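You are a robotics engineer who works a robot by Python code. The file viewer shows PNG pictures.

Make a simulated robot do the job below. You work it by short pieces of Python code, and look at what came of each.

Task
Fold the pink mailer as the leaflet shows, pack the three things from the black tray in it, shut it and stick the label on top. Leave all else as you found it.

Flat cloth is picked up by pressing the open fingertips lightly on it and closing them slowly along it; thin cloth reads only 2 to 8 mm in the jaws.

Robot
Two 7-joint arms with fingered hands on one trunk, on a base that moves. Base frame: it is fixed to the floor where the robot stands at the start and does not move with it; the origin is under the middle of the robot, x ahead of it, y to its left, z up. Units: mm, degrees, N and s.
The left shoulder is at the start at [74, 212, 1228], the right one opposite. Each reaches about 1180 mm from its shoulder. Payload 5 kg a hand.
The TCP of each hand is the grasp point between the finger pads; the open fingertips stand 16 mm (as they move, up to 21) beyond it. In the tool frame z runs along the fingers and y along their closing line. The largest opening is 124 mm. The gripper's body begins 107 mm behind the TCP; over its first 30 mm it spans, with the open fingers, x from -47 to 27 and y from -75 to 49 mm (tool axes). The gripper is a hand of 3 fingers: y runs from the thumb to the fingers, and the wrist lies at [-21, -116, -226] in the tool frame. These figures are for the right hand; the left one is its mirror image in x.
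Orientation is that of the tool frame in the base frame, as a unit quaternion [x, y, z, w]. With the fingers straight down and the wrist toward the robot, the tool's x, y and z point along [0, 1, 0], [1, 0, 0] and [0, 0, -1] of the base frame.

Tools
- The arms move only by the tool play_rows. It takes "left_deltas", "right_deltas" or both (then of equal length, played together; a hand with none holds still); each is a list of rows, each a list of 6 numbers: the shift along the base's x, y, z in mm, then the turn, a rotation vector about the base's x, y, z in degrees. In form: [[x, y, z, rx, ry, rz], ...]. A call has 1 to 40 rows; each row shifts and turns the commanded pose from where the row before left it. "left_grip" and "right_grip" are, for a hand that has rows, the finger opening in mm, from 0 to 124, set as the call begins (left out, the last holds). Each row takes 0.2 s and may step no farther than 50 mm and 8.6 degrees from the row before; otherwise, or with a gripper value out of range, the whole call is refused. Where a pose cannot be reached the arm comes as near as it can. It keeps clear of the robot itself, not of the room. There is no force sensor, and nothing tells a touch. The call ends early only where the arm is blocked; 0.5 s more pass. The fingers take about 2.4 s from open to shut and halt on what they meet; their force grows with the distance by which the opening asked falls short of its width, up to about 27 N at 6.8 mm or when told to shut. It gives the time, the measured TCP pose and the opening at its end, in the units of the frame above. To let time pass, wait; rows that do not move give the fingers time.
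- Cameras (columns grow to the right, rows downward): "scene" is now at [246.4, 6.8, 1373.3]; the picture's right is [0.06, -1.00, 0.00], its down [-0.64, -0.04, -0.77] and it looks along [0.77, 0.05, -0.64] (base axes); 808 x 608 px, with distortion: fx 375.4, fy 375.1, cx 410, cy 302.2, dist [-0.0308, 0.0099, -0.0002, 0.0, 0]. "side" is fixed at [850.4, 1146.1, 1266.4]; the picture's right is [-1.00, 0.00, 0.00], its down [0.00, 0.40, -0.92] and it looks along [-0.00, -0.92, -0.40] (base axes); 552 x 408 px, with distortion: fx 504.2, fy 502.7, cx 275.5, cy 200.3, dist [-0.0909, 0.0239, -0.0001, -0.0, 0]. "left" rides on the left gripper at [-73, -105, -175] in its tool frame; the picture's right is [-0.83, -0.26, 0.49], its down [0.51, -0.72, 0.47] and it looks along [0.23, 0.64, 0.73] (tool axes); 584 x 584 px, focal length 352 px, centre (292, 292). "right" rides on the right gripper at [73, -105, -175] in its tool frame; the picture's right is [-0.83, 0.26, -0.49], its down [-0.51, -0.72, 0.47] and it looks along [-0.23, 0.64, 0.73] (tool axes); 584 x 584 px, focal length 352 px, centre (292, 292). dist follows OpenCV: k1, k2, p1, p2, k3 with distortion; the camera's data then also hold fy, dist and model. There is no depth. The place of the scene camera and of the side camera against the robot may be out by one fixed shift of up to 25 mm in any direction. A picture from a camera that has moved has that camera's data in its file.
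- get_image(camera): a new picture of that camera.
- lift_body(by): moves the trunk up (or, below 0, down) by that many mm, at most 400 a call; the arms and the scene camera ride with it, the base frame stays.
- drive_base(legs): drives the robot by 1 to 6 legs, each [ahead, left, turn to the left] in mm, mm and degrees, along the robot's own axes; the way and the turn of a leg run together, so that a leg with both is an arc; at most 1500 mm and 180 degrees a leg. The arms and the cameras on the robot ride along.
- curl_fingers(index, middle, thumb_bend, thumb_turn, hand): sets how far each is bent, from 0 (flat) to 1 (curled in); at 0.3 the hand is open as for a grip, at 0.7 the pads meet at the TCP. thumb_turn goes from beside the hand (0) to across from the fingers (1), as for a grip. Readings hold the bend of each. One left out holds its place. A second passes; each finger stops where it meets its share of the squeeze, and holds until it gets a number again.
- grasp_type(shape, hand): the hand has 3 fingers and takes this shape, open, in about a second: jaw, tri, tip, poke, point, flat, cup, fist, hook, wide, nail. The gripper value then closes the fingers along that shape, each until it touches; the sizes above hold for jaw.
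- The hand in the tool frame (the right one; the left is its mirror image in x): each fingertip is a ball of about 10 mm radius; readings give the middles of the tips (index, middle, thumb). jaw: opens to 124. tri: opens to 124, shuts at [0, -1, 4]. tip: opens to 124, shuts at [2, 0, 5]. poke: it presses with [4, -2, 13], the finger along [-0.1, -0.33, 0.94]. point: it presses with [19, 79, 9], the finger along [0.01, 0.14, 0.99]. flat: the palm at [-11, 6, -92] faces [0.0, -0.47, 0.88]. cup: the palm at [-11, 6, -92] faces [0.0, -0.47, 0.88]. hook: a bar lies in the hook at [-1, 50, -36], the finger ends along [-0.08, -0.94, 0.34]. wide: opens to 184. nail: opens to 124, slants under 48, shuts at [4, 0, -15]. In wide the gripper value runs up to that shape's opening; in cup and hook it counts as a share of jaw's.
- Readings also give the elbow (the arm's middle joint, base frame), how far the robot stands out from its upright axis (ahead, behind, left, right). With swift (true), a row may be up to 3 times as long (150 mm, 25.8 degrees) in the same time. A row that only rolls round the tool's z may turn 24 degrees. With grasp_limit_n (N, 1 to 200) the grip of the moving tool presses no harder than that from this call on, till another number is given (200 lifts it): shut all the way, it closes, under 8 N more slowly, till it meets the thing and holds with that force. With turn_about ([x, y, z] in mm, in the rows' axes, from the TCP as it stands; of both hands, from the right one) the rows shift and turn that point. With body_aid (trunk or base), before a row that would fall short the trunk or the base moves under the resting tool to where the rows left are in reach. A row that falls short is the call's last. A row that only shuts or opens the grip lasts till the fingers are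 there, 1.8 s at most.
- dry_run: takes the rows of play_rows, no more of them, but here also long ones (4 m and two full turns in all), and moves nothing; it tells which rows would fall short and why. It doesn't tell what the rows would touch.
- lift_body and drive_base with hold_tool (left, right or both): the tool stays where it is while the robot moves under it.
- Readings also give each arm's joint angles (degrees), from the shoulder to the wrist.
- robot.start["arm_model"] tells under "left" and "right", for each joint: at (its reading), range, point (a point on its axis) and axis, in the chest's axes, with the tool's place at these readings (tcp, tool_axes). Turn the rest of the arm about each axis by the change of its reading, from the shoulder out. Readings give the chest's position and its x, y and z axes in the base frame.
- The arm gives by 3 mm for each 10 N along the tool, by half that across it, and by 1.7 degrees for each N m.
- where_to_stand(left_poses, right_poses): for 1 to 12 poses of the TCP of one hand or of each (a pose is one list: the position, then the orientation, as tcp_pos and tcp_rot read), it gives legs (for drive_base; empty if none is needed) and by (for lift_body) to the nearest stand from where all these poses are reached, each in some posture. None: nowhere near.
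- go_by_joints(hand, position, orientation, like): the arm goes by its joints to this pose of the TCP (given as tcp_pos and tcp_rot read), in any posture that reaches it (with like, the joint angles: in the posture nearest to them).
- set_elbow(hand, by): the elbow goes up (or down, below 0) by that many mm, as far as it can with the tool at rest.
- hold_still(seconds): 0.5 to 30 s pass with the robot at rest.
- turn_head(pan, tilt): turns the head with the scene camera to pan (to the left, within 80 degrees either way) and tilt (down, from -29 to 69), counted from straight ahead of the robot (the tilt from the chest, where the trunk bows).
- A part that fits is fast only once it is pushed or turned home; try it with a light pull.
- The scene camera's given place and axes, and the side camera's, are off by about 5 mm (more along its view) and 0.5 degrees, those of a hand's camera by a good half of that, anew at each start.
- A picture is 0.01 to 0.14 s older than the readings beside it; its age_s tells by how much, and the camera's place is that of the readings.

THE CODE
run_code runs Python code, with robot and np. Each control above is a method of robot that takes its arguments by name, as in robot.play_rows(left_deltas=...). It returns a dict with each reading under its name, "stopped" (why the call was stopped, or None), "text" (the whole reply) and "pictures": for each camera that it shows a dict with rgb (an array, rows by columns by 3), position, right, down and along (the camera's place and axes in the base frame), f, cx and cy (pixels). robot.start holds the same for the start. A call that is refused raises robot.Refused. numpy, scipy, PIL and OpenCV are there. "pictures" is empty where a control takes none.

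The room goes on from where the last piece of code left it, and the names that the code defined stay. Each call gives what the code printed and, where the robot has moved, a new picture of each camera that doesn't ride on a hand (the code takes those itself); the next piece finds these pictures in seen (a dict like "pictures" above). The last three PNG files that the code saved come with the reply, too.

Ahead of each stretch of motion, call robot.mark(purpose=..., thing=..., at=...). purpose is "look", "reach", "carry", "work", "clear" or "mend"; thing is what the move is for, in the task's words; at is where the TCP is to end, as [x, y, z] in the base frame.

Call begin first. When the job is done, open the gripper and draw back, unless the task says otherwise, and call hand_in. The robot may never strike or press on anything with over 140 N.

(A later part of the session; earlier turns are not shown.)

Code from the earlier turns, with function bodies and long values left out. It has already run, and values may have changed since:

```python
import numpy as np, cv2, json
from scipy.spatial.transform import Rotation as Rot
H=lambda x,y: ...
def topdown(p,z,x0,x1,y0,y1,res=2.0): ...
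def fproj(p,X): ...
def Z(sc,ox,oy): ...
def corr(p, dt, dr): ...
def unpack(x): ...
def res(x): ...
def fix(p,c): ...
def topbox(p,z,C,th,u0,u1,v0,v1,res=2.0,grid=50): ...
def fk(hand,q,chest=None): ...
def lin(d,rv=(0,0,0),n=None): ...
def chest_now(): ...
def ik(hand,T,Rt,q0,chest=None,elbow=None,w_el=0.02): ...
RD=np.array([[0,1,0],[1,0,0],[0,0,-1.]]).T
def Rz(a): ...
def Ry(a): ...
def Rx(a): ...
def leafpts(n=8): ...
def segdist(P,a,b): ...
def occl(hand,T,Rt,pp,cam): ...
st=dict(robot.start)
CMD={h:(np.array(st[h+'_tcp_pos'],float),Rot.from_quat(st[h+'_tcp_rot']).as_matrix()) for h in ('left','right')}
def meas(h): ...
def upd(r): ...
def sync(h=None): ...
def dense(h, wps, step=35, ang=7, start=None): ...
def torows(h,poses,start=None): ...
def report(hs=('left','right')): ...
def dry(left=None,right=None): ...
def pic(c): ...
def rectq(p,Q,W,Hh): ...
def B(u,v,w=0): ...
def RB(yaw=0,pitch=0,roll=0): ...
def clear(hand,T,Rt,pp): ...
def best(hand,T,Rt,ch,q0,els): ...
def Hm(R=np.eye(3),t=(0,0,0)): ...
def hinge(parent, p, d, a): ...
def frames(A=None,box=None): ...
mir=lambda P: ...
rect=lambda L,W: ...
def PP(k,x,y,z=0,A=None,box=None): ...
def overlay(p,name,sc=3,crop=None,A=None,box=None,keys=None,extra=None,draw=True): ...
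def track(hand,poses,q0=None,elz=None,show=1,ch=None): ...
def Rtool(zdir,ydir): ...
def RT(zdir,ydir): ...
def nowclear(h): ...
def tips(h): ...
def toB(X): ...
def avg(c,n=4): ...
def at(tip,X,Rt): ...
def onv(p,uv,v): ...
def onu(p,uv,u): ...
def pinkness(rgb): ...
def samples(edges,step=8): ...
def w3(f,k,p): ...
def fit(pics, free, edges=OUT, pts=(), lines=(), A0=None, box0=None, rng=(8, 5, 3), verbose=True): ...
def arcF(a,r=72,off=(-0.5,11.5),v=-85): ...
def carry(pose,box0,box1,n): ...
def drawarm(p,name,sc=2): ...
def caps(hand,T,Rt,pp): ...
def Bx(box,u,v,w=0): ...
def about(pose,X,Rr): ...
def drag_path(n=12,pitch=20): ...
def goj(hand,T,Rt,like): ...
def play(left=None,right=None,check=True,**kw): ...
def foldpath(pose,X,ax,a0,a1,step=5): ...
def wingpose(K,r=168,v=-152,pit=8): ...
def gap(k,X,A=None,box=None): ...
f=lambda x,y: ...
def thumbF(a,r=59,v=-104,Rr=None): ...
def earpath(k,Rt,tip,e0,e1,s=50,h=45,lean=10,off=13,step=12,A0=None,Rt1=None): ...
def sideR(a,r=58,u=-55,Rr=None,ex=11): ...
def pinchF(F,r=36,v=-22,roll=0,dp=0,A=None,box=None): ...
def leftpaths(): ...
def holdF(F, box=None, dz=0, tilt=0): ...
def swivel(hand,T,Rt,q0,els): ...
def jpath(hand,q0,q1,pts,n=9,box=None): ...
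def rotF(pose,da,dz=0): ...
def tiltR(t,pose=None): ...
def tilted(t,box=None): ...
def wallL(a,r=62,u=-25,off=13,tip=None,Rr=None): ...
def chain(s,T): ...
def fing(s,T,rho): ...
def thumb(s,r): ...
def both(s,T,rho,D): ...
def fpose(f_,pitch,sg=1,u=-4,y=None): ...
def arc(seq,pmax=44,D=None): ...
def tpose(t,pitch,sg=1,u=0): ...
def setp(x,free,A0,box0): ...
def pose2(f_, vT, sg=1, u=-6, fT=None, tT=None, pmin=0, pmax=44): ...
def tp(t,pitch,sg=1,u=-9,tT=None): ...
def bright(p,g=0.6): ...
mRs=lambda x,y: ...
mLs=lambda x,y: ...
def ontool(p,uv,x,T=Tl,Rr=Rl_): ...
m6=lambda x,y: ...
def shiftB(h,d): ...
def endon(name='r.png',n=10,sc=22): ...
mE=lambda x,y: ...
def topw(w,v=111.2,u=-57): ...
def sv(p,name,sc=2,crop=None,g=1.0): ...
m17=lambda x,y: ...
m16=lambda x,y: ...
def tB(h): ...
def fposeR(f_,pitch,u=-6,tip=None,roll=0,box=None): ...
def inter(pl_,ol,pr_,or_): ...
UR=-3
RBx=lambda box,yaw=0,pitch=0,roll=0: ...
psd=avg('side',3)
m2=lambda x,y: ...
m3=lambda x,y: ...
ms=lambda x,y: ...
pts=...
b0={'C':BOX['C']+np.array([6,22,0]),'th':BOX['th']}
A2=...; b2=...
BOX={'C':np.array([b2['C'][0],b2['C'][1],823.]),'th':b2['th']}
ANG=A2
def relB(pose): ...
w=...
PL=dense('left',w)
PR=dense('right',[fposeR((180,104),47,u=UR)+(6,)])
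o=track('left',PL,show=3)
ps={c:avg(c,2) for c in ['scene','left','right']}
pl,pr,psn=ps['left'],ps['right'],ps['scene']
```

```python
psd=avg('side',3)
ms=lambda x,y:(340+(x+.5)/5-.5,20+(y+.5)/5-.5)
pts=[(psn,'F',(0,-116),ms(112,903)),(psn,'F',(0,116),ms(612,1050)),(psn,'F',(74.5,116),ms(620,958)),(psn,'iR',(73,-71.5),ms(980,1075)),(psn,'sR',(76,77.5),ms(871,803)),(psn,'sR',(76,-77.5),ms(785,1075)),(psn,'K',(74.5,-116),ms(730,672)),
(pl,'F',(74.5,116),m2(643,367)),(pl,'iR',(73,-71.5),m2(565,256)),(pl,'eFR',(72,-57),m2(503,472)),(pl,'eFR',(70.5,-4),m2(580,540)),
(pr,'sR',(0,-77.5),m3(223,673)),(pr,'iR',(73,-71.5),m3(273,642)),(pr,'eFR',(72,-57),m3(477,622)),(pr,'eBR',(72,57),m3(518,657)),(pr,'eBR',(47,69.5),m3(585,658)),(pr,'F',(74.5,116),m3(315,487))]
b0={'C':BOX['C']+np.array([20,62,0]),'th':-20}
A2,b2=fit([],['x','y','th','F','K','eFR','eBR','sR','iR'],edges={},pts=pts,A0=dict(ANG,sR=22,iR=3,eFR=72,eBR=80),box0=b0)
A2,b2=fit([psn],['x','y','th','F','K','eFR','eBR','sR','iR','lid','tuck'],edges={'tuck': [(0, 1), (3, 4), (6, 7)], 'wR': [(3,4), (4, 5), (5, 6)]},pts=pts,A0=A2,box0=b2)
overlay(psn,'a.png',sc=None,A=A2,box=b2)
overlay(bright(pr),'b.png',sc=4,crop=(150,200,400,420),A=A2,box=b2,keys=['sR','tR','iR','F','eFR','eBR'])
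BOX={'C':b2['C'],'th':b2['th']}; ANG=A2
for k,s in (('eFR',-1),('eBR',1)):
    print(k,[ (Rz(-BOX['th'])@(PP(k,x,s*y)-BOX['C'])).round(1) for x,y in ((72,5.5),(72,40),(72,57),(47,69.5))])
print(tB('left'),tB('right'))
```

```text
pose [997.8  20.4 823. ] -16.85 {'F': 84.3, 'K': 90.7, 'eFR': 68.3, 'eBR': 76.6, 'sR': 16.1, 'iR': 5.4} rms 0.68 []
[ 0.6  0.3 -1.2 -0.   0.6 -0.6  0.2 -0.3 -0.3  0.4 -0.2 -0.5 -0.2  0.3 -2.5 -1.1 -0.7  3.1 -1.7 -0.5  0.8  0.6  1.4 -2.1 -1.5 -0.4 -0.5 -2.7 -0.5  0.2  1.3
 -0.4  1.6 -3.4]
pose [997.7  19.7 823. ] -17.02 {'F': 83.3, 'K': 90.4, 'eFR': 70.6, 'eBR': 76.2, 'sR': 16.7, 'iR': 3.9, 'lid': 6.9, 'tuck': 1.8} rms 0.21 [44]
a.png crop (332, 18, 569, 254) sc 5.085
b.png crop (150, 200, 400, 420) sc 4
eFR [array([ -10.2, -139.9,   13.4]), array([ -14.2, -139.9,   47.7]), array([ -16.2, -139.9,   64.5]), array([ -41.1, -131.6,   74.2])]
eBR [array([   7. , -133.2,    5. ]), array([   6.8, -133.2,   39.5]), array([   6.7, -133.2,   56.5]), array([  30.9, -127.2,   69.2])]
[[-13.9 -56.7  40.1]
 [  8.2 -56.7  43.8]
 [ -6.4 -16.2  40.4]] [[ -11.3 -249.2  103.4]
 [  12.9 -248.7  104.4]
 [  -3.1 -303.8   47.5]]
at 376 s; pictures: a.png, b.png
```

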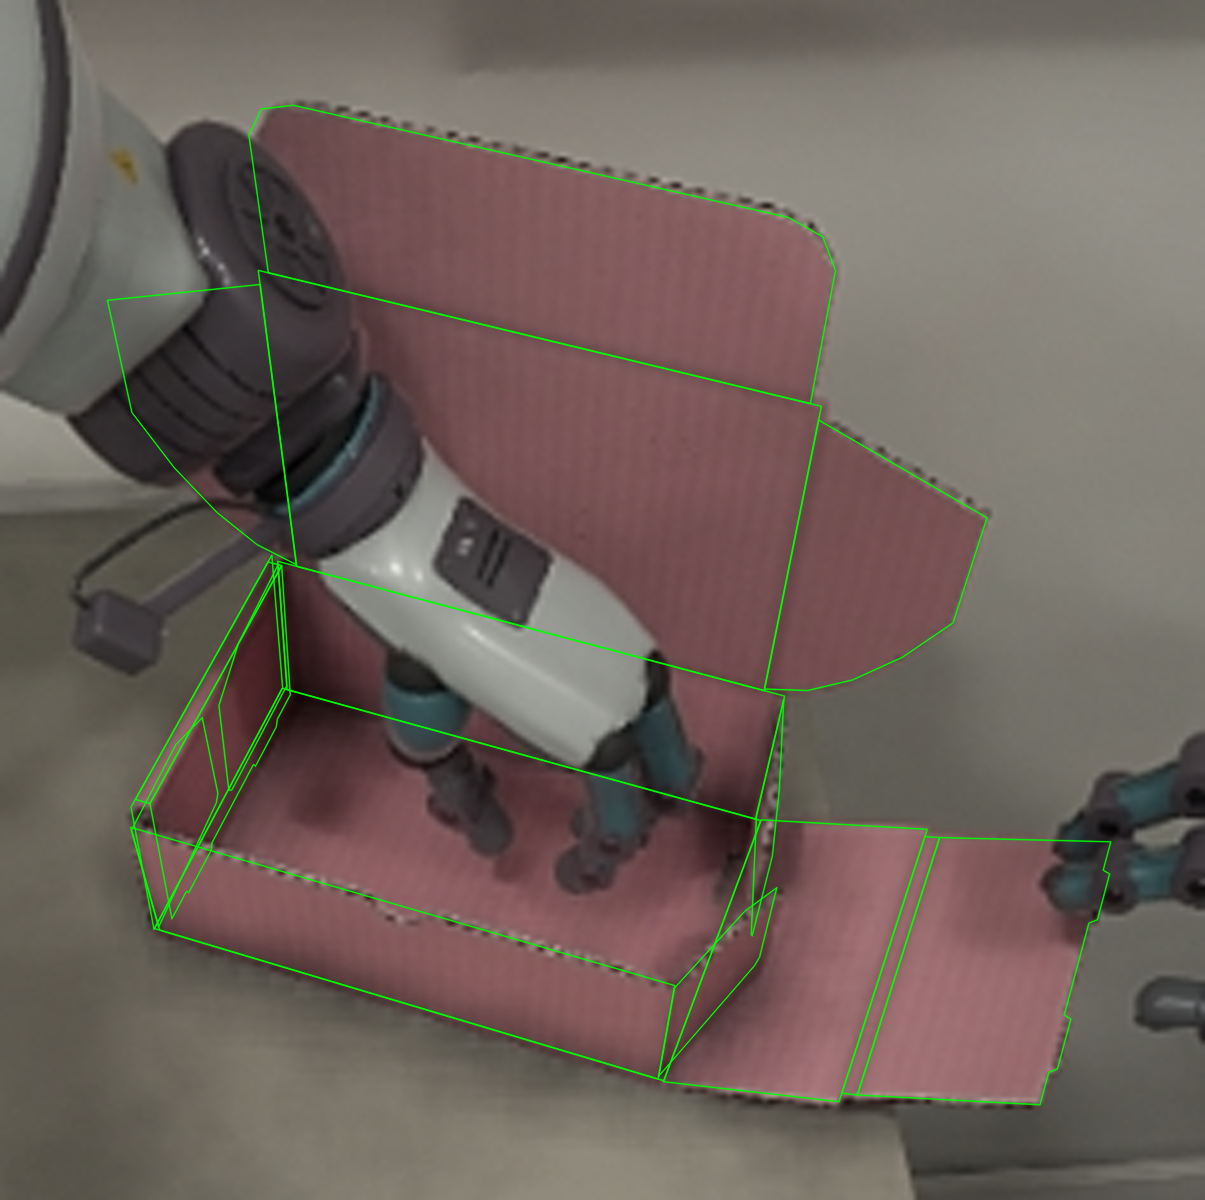

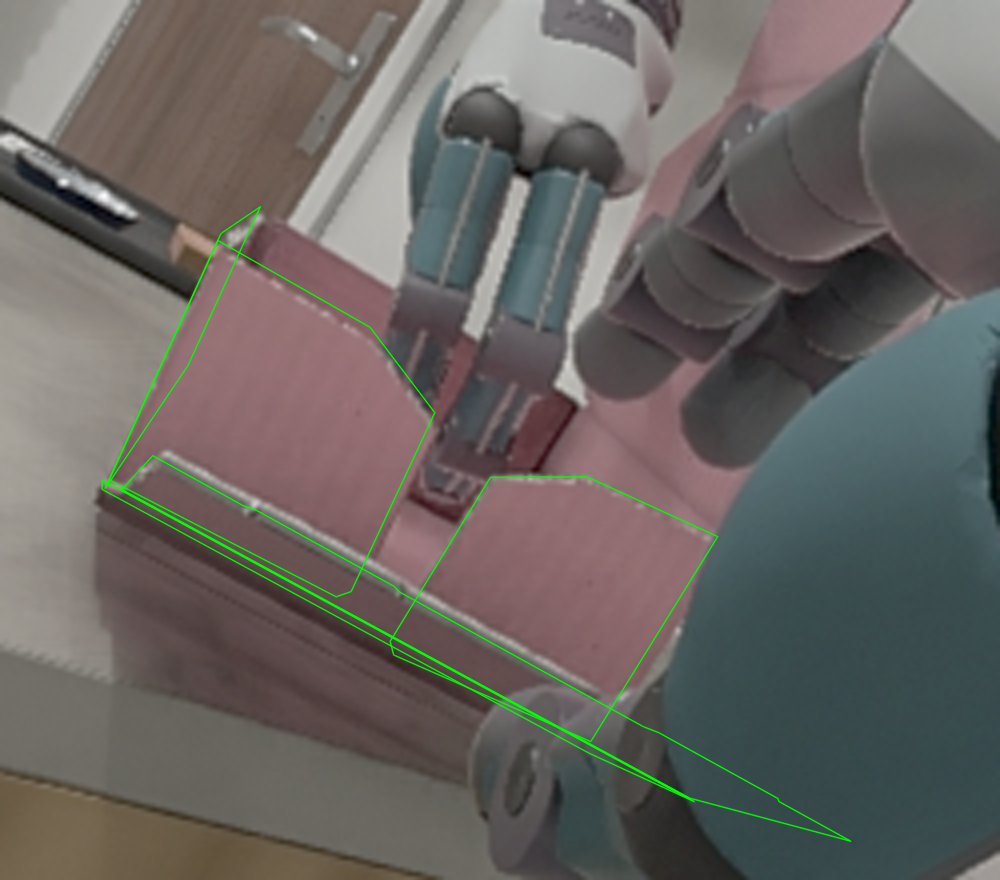

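```python
print(st['left_fingertips']); TH20=np.array(st['left_fingertips'][2]); F20=np.array(st['left_fingertips'][:2])
w=[(B(-4,-38,75),RB(-90,6,12),12),(B(-4,-52,98),RB(-90,9,13),8),(B(-4,-62,102),RB(-90,10,13),6)]
PL=dense('left',w)
PR=dense('right',[fposeR((285,88),50,u=UR)+(25,),fposeR((296,45),53,u=UR)+(25,),fposeR((288,20),54,u=UR)+(20,),fposeR((260,16),54,u=UR)+(15,)])
print(len(PL),len(PR)); o=track('left',PL,show=4)
robot.mark(purpose='mend',thing='right ears and right side wall of the pink mailer',at=[float(x) for x in PL[-1][0]])
r=play(left=PL,right=PR,lg=124)
print(st['left_fingertips'])
r=upd(robot.grasp_type(shape='wide',hand='left'))
print(st['left_fingertips'],st['left_grip_width'],st['left_bend'])
print(tB('left'),tB('right'),nowclear('left'))
pr=avg('right',2); overlay(bright(pr),'c.png',sc=3,crop=(100,100,484,484),keys=['sR','tR','iR','F','eFR','eBR'])
```

```text
[[-8.0, 19.9, 4.9], [14.4, 20.4, 5.2], [0.3, -20.4, 3.7]]
9 8
0 [983. -15. 878.] [ 102.   19. -135.   78.  -11.   30.   70.] 0.0 [ 766.  361. 1381.] {'shelf': (117, 'bulb')}
4 [981. -22. 910.] [ 103.   21. -132.   81.   -9.   30.   68.] 0.0 [ 760.  382. 1389.] {'shelf': (111, 'bulb')}
8 [976. -38. 925.] [ 103.   22. -131.   82.   -8.   30.   67.] 0.0 [ 759.  386. 1390.] {'shelf': (111, 'bulb')}
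left tcp [972.8 -38.2 924.2] err [-2.9  0.2 -0.8] [ 0.2 -0.  -0. ] grip 117.2 elbow [758.0, 385.9, 1388.3] q [102.2, 22.1, -130.0, 82.5, -9.7, 29.6, 68.6]
right tcp [ 905.1 -264.3  790.9] err [ 1.8  1.5 -0.7] [ 0.   0.1 -0.1] grip 62.5 elbow [447.4, -465.5, 1005.5] q [23.7, 36.3, -20.8, 59.9, 138.0, -76.9, -110.8]
[[-8.4, 68.7, 4.8], [15.8, 71.2, 4.7], [-0.5, -71.8, 2.5]]
[[-9.6, 99.8, -17.4], [16.1, 99.9, -16.9], [-0.4, -101.9, -16.5]] 175.5 [0.15, 0.17, 0.0, 1.0]
[[ -19.9 -158.1  132.7]
 [   5.2 -157.3  138. ]
 [ -10.7   40.9   99.4]] [[ -13.1 -257.7   15.2]
 [  11.5 -257.8   16.1]
 [  -5.6 -304.7  -46. ]] {'shelf': (113, 'bulb')}
c.png crop (100, 100, 484, 484) sc 3
at 379 s; pictures: scene, side, c.png
```

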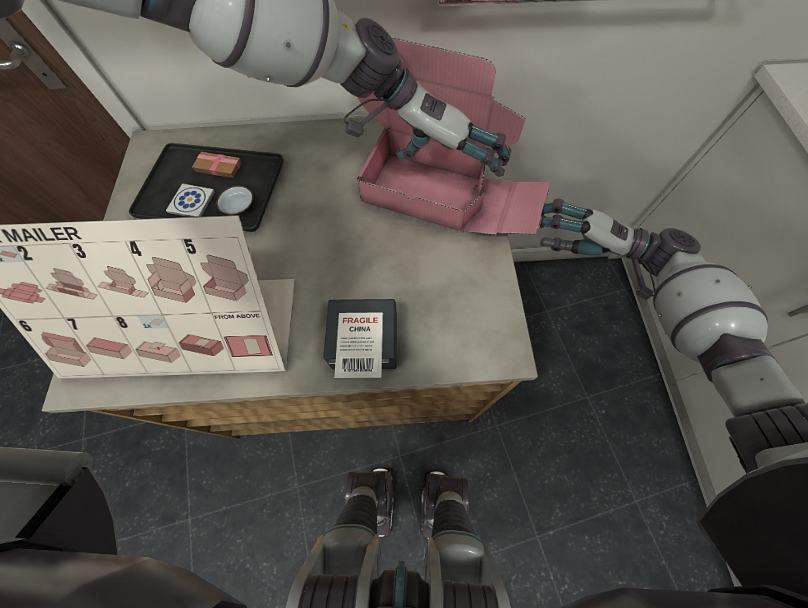

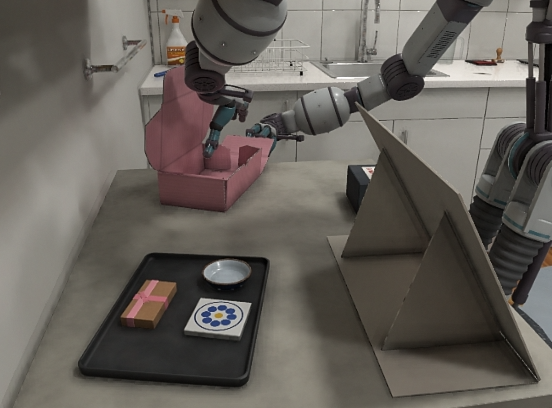

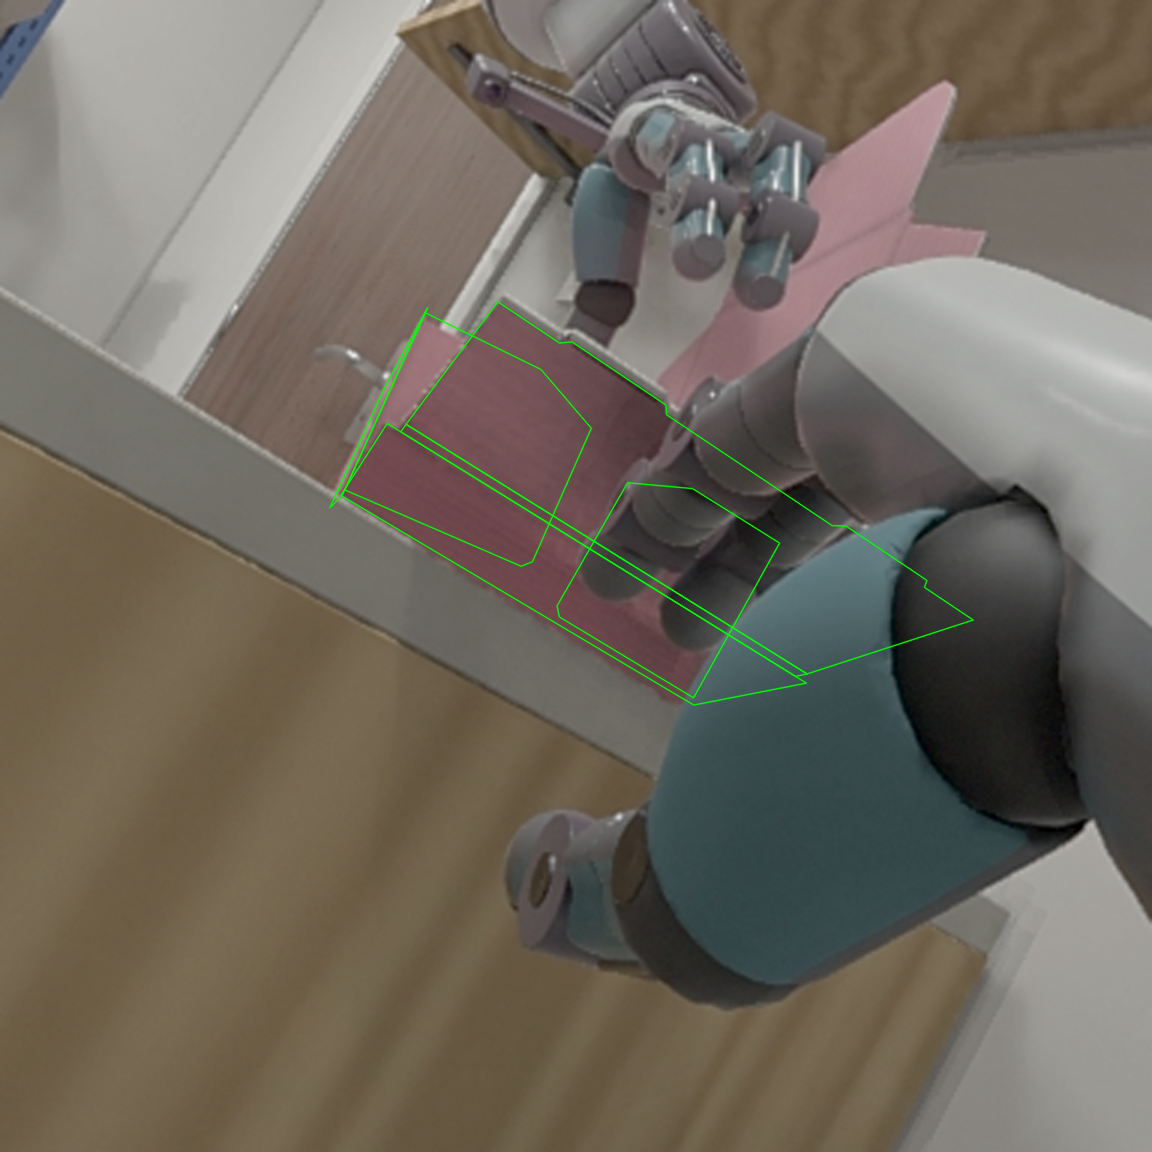

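```python
def thg(g):
    if g>=124:
        d=(g-124)/2; return np.array([-.3,-72-d,2.5-.35*d-.0094*d*d])
    return np.array([0,-(10.5+g*61.5/124),np.interp(g,[0,60,124],[4,4.3,2.5])])
def anch(g,pitch,vT,w=5,u=-4.3,roll=13): return at(thg(g),B(u,vT,w),RB(-90,pitch,roll))
L1=anch(172,11,27)
PL=dense('left',[(L1[0]+[0,0,45],L1[1],25),(L1[0]+[0,0,12],L1[1],17),(L1[0],L1[1],5)])
o=track('left',PL,show=4)
robot.mark(purpose='reach',thing='right ears of the pink mailer',at=[float(x) for x in L1[0]])
r=play(left=PL,lg=172)
print(tB('left'),st['left_fingertips'],nowclear('left'))
pl=avg('left',2); overlay(bright(pl),'b.png',sc=2,crop=(0,0,584,584),keys=['F','eFR','eBR'])
```

```text
0 [976. -42. 903.] [ 100.   21. -130.   81.   -8.   30.   66.] 0.0 [ 760.  382. 1368.] {}
4 [976. -46. 844.] [  94.   19. -129.   75.   -6.   30.   61.] 0.0 [ 762.  366. 1322.] {}
6 [976. -46. 836.] [  93.   19. -129.   74.   -5.   30.   60.] 0.0 [ 762.  364. 1316.] {}
left tcp [974.5 -44.5 837. ] err [-1.5  1.7  1.4] [ 0.2 -0.2 -0.1] grip 172.3 elbow [756.7, 369.5, 1310.1] q [92.2, 20.2, -127.0, 74.5, -10.3, 30.4, 63.2]
[[ -16.3 -159.2   42.9]
 [   9.5 -158.3   47. ]
 [  -6.5   29.3    9.8]] [[-9.8, 94.8, -14.0], [16.3, 94.7, -12.2], [-0.1, -96.5, -14.4]] {'leaf': (119, 'bulb')}
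b.png crop (0, 0, 584, 584) sc 2
at 381 s; pictures: scene, side, b.png
```

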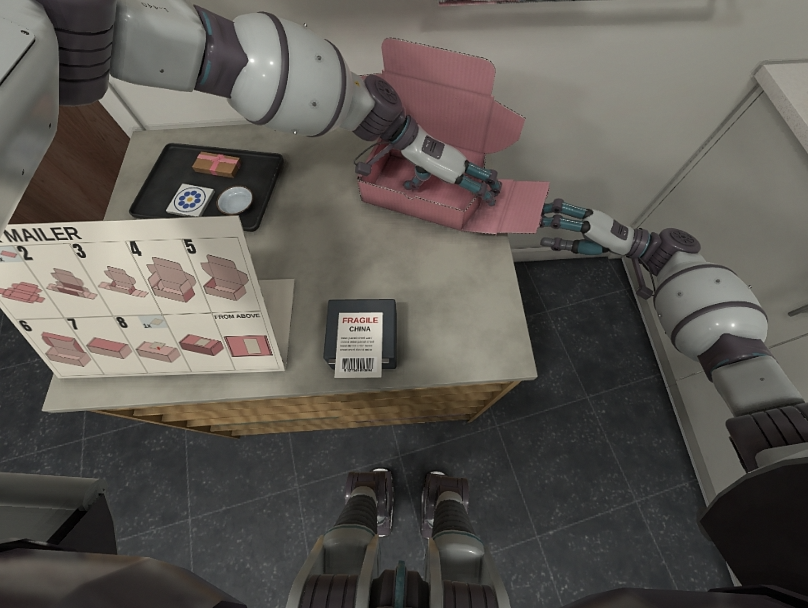

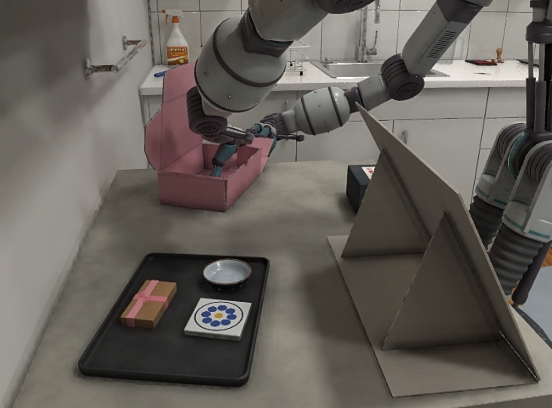

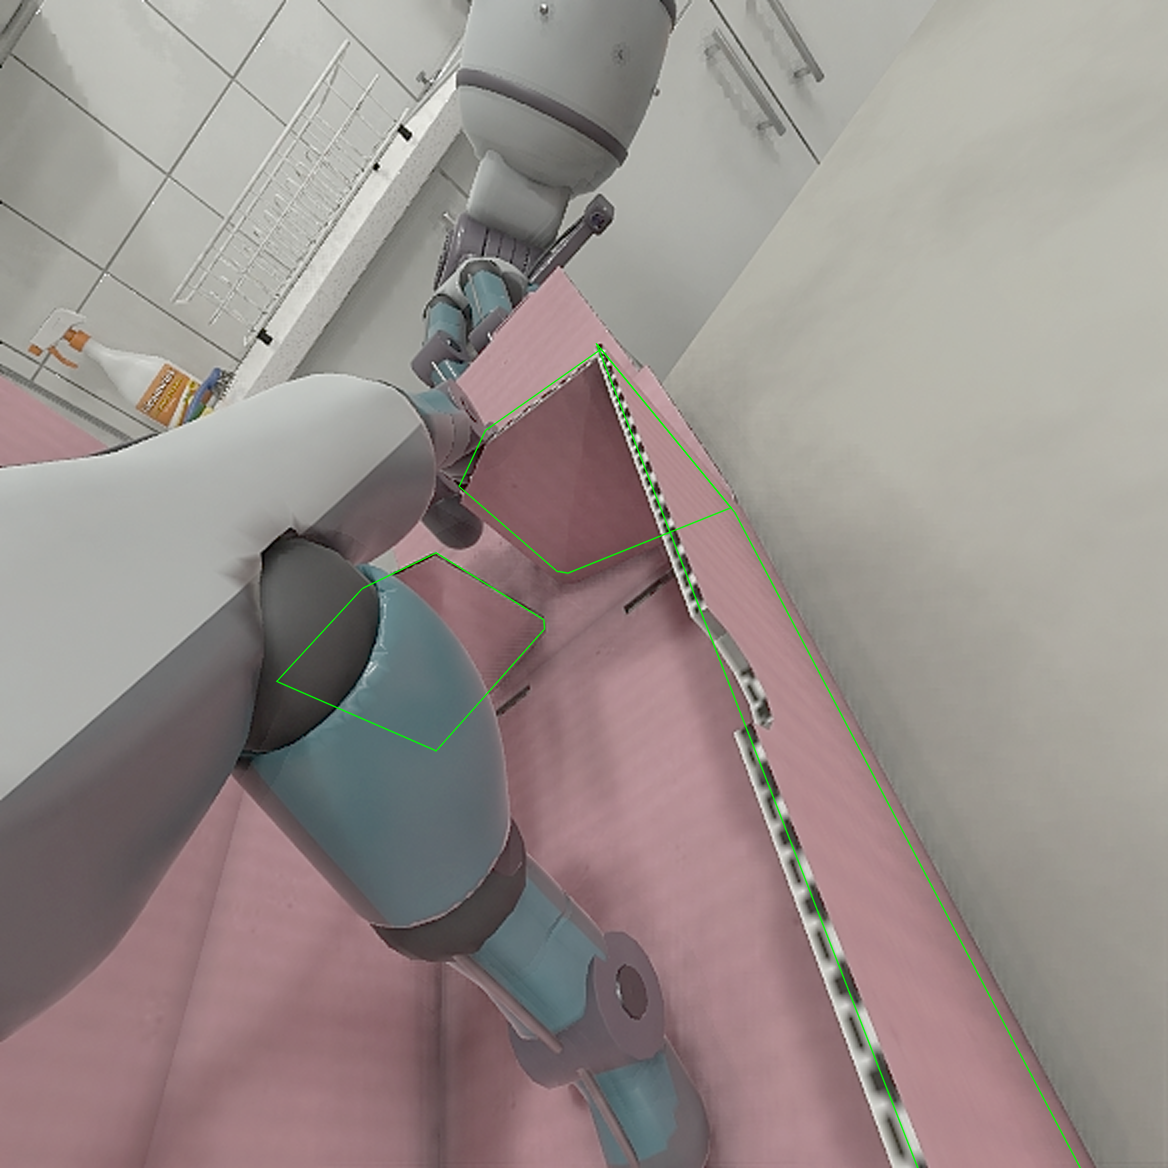

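```python
def thg(g):
    if g>=124:
        d=(g-124)/2; return np.array([-.3,-72-d,2.5-.62*d])
    return np.array([0,-(10.5+g*61.5/124),np.interp(g,[0,60,124],[4,4.3,2.5])])
PL=[anch(g,p,vT,w=4.5) for g,p,vT in [(162,11.5,27.5),(152,12,28),(142,12.5,28.5),(136,13,29),(136,13,29)]]
robot.mark(purpose='work',thing='right ears of the pink mailer',at=[float(x) for x in PL[-1][0]])
r=play(left=PL,lg=136)
print(tB('left'),st['left_fingertips'],nowclear('left'))
pl=avg('left',2); overlay(bright(pl),'b.png',sc=2,crop=(0,0,584,584),keys=['F','eFR','eBR'],A=dict(ANG,eFR=92,eBR=92))
psn=avg('scene',2); overlay(psn,'a.png',sc=None,A=dict(ANG,eFR=92,eBR=92))
```

```text
left tcp [978.2 -22.7 845.6] err [-2.1  1.7  1.6] [ 1.2 -0.4  0.2] grip 153.3 elbow [751.0, 390.4, 1312.0] q [92.5, 22.6, -126.4, 74.9, -10.2, 32.2, 62.4]
[[ -15.2 -132.1   48.2]
 [  10.1 -119.3   39.6]
 [  -5.9   34.6   10. ]] [[-7.3, 89.2, -9.5], [16.0, 75.0, 1.9], [1.5, -81.7, -3.9]] {'leaf': (118, 'bulb')}
b.png crop (0, 0, 584, 584) sc 2
a.png crop (333, 18, 569, 254) sc 5.085
at 383 s; pictures: scene, side, b.png, a.png
```

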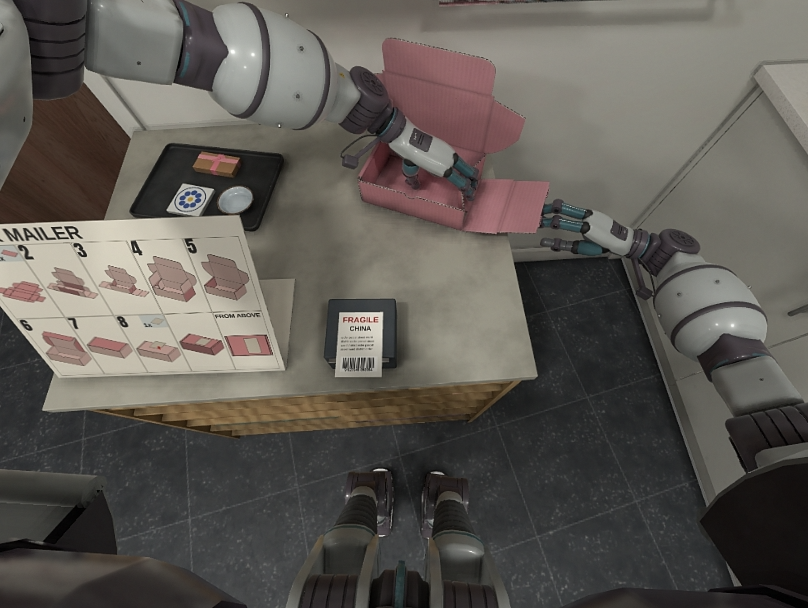

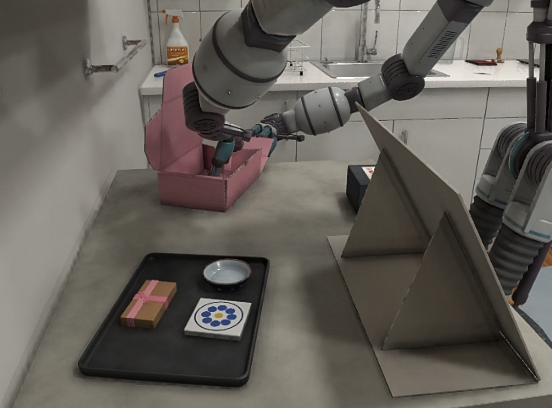

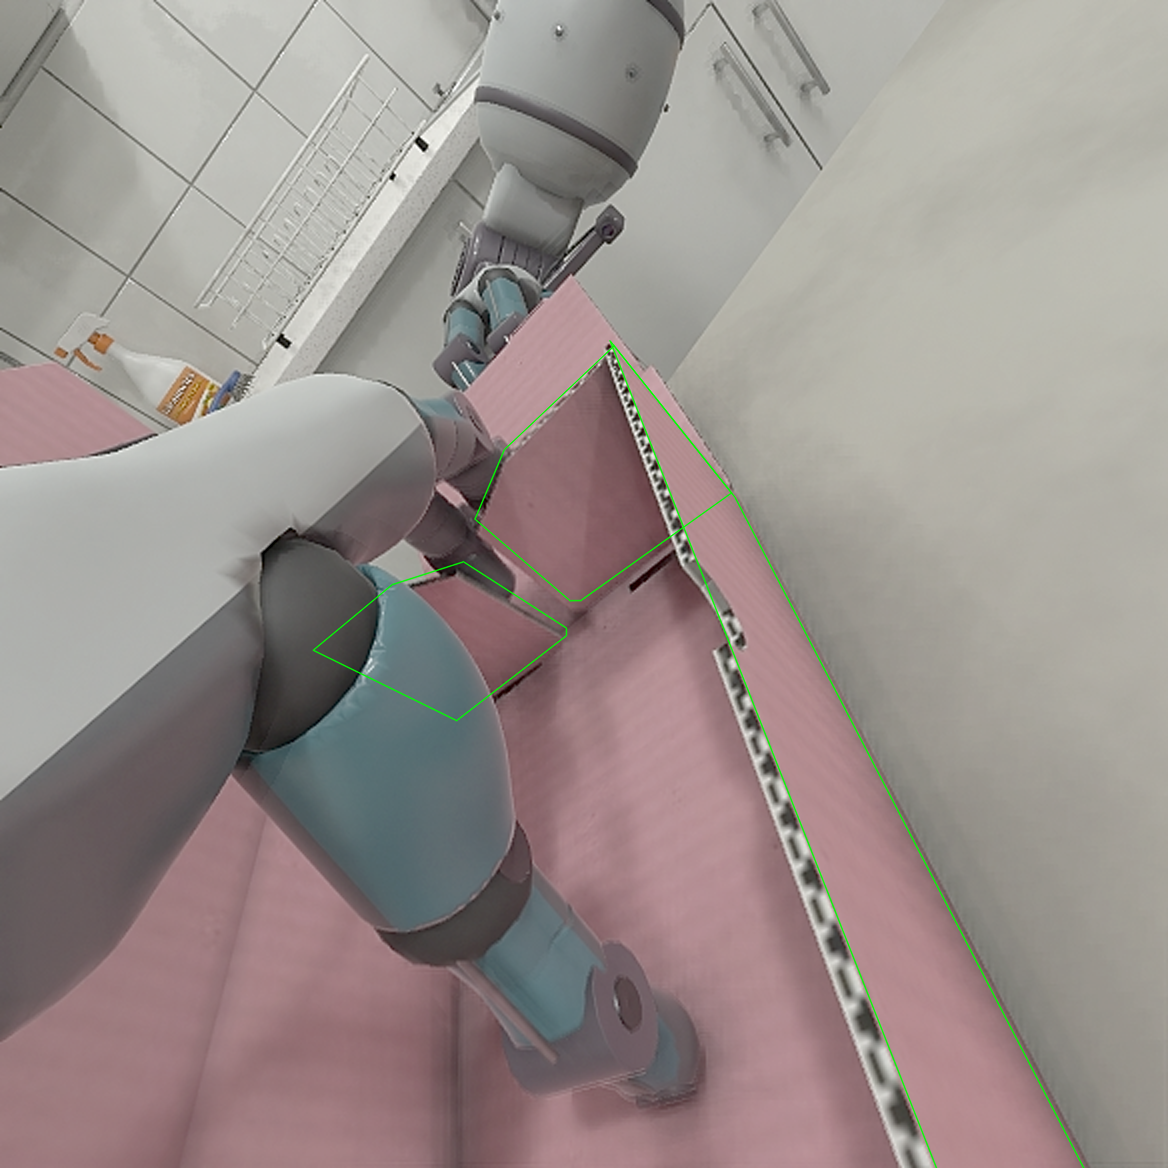

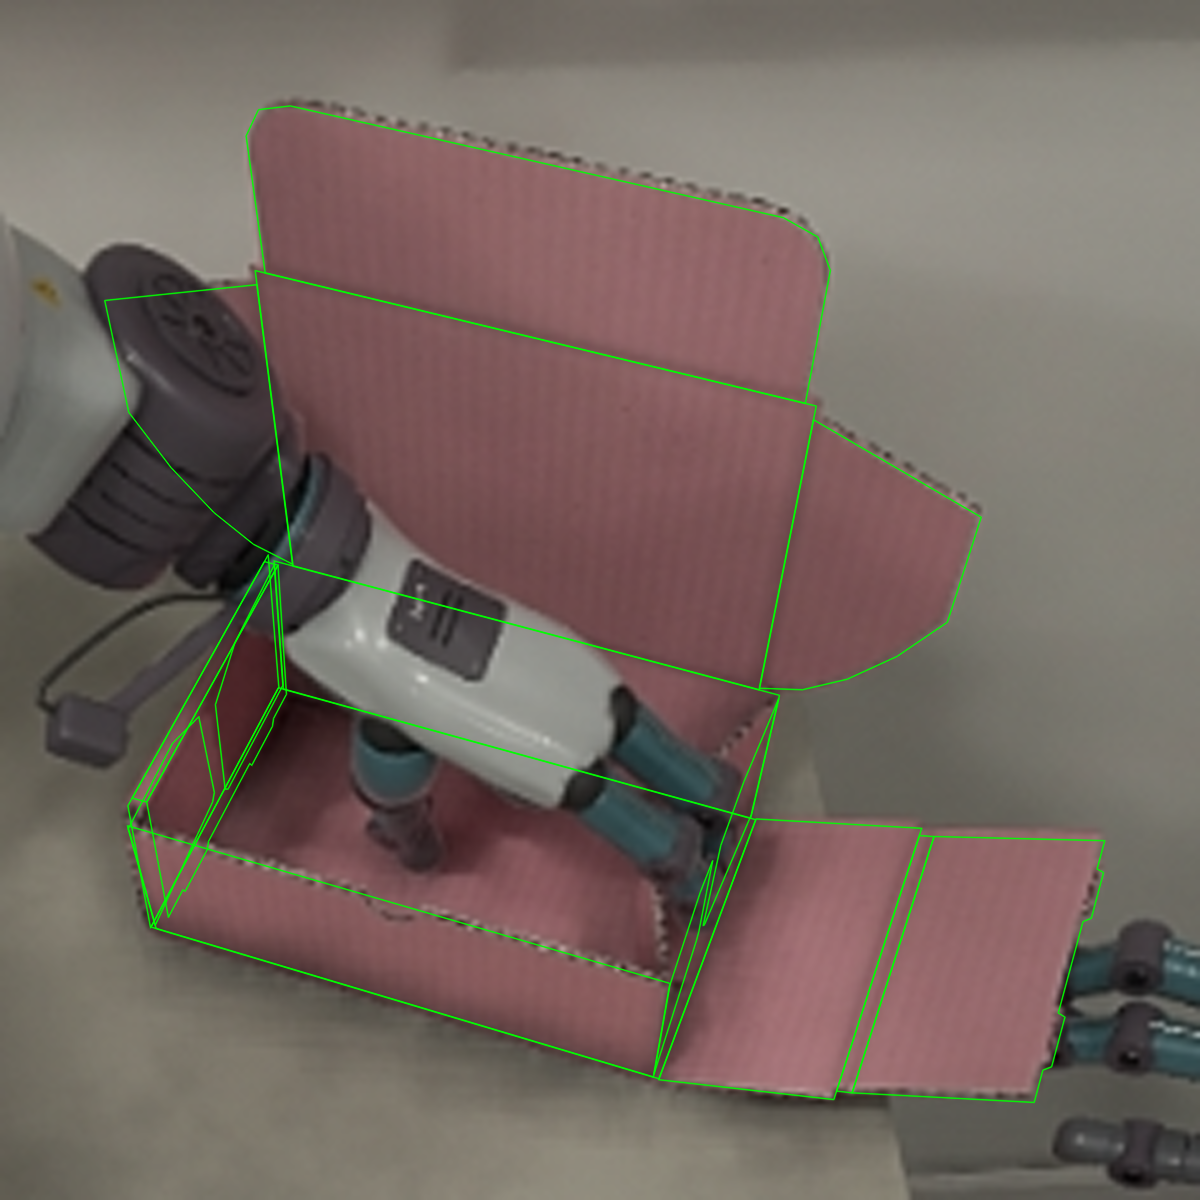

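```python
PR=dense('right',[fposeR(fing(s,5,rho),p,u=UR)+(24,) for s,rho,p in [(15,57,54),(23,57,53),(31,56,52),(39,55,51),(46,54,50)]])
n=len(PR)
PR+=[fposeR(fing(s,7,rho),p,u=UR) for s,rho,p in [(49,54,50),(52,53,49),(55,53,49),(58,52,48),(61,52,48),(65,51,47)]]
PL=[CMD['left']]*n+[anch(138,p,29.5+(p-13)*.17,w=4) for p in (16,19,22,24.5,26.5,27)]
o=track('left',PL[n:],show=5)
robot.mark(purpose='work',thing='right side wall of the pink mailer',at=[float(x) for x in PR[-1][0]])
r=play(left=PL,right=PR)
print(tB('left'),st['left_fingertips'],tB('right'),nowclear('left'))
A=dict(ANG,sR=65,iR=7,eFR=88,eBR=90)
pl=avg('left',2); overlay(bright(pl),'b.png',sc=2,crop=(0,0,584,584),keys=['F','eFR','eBR','sR','iR'],A=A)
psn=avg('scene',2); overlay(psn,'a.png',sc=None,A=A)
```

```text
0 [981. -24. 847.] [  90.   24. -124.   73.   -6.   36.   58.] 0.0 [ 748.  397. 1297.] {'leaf': (114, 'bulb')}
5 [983. -17. 861.] [  86.   26. -120.   69.    2.   45.   50.] 0.0 [ 735.  414. 1268.] {'leaf': (109, 'bulb')}
left tcp [981.6 -14.5 867.2] err [-1.1  2.3  5.9] [ 1.2 -0.6  0.1] grip 103.5 elbow [728.8, 424.2, 1262.0] q [84.8, 27.4, -115.7, 70.2, -4.7, 43.4, 54.6]
right tcp [ 925.4 -192.1  900.8] err [-0.4  0.1  0.3] [ 0.4 -0.4 -0.2] grip 61.6 elbow [441.8, -505.0, 1037.3] q [24.5, 42.4, -24.6, 82.5, 132.0, -59.7, -93.5]
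[[ -11.4 -101.3   68.1]
 [  10.4  -83.7   64.4]
 [  -2.1   17.6   14.8]] [[-7.3, 67.9, 4.6], [14.9, 50.5, 5.4], [2.5, -62.3, 3.3]] [[ -15.  -178.8  119.4]
 [   9.6 -181.7  117.7]
 [  -7.4 -231.4   64.8]] {'leaf': (104, 'fore')}
b.png crop (0, 0, 584, 584) sc 2
a.png crop (332, 18, 544, 249) sc 5.195
at 386 s; pictures: scene, side, b.png, a.png
```

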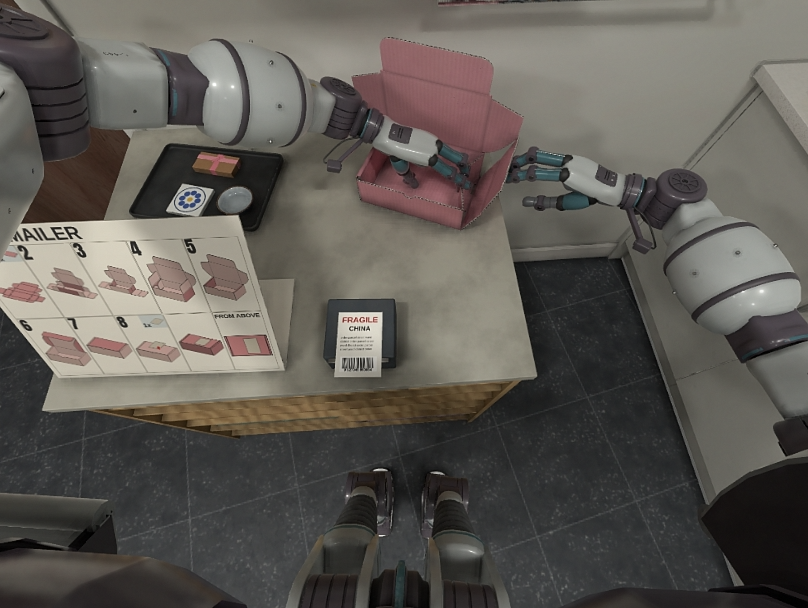

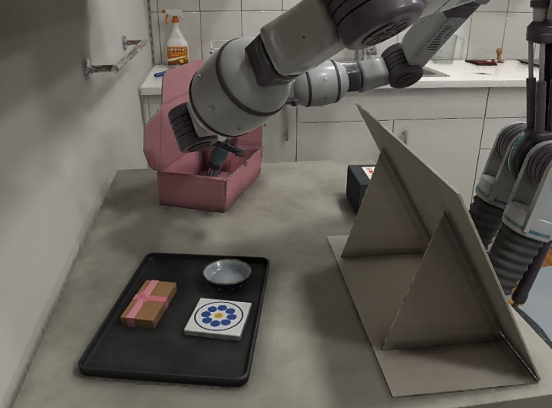

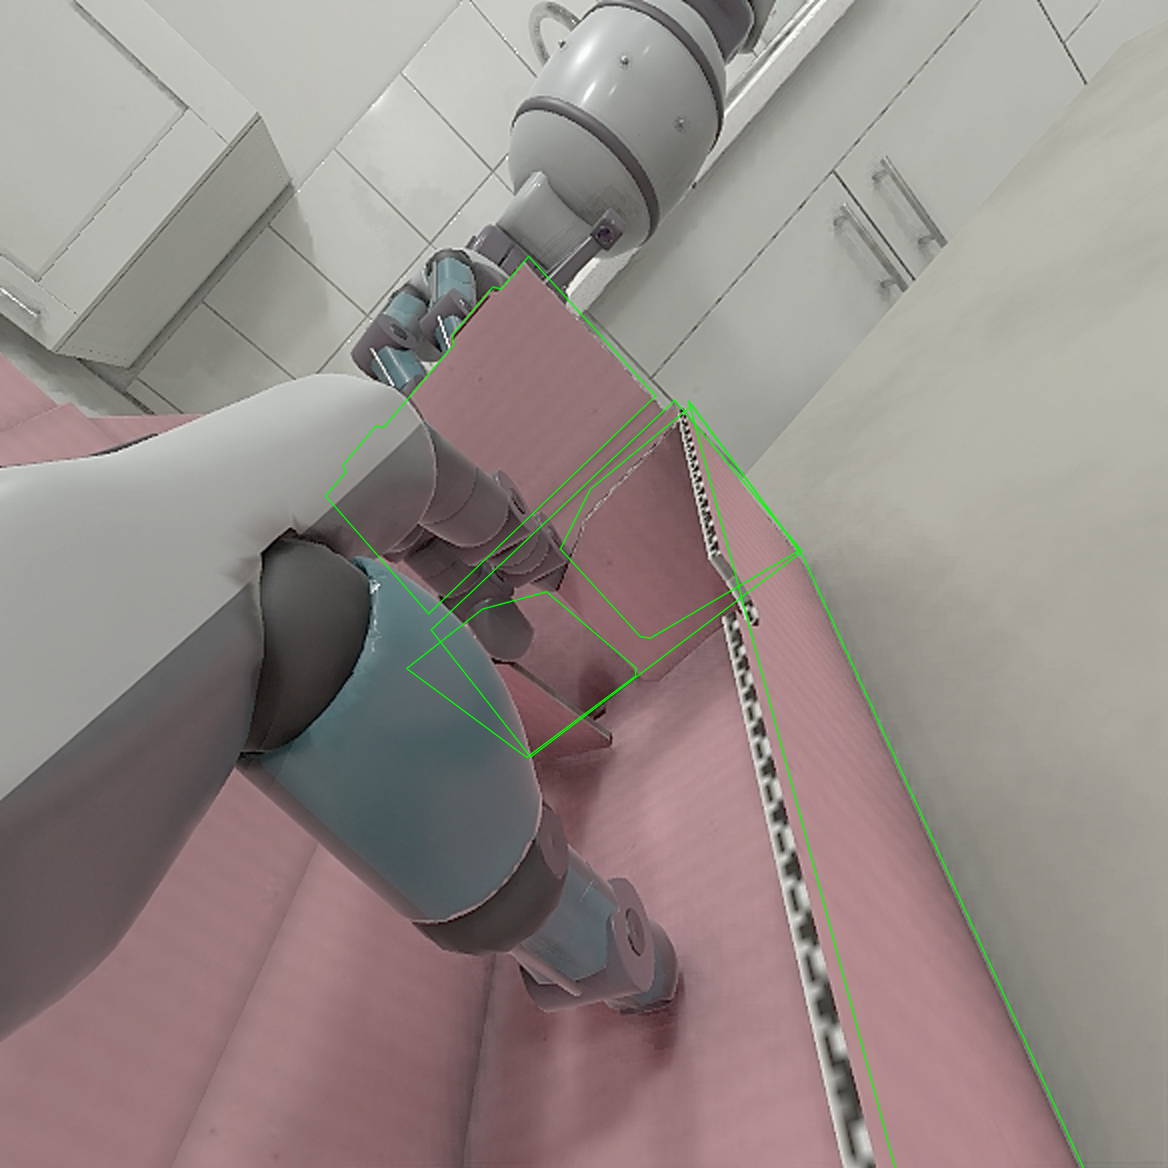

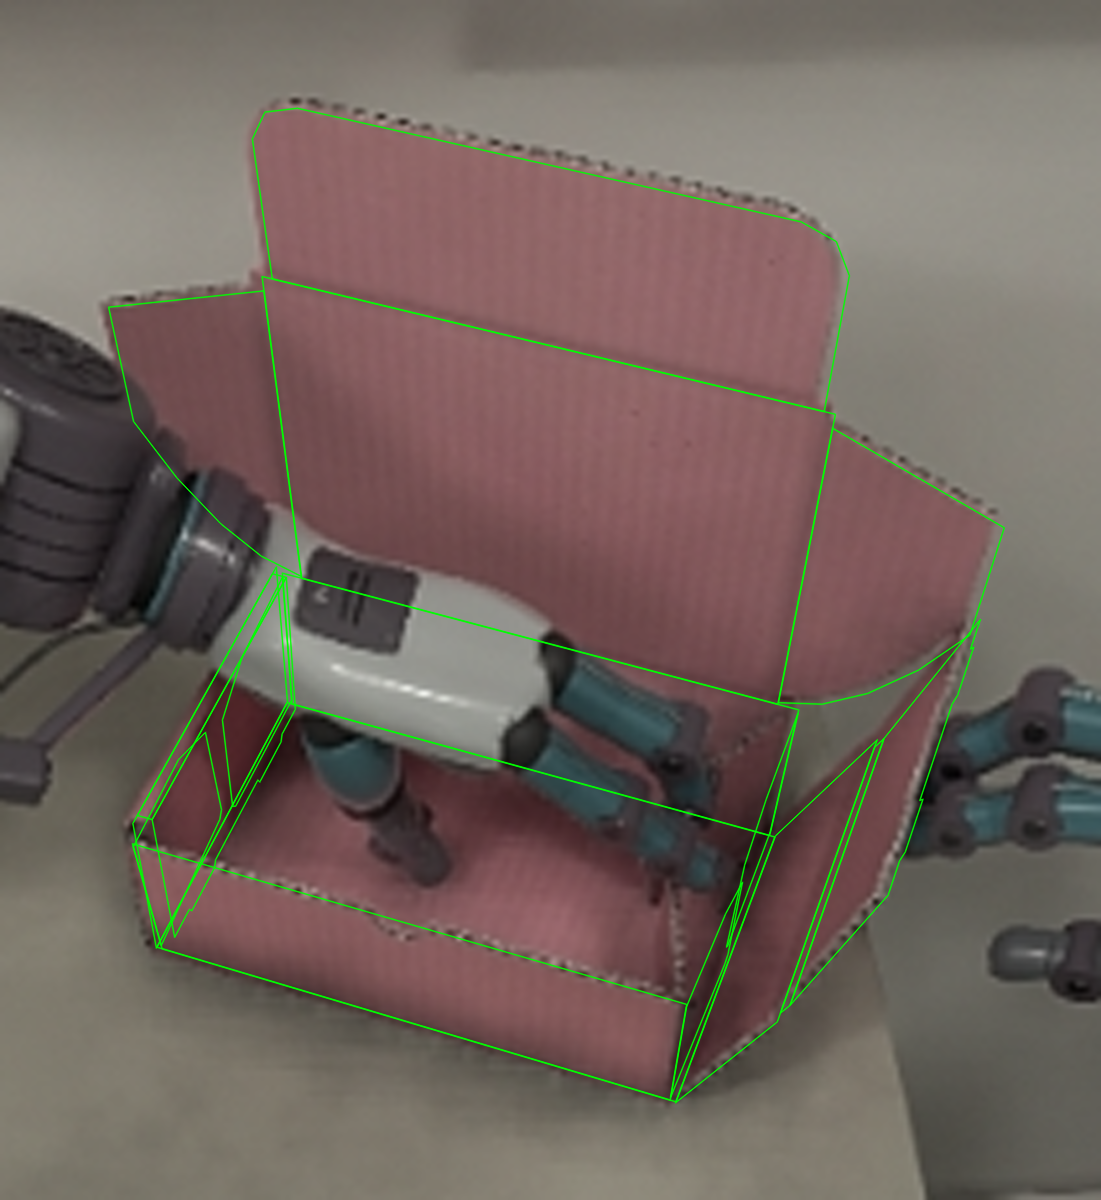

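```python
import re
def tipsnow(h):
    t=robot.dry_run(**{h+'_deltas':[[0]*6]})['text']
    m=re.search(h+r' fingertips[^\[]*(\[\[.*?\]\])',t); X=np.array(eval(m.group(1)))
    return ((X-CMD[h][0])@CMD[h][1]).round(1)
print(tipsnow('left'))
r=robot.get_image(camera='left'); print([k for k in r])
pl=avg('left',2); overlay(bright(pl),'b.png',sc=4,crop=(180,200,420,480),draw=False)
```

```text
[[-10.8  68.    4.6]
 [ 12.3  49.8   5.1]
 [  0.4 -63.7   2.9]]
['stopped', 'text', 'taken', 'pictures']
b.png crop (180, 200, 420, 480) sc 4
at 386 s; pictures: scene, side, b.png
```

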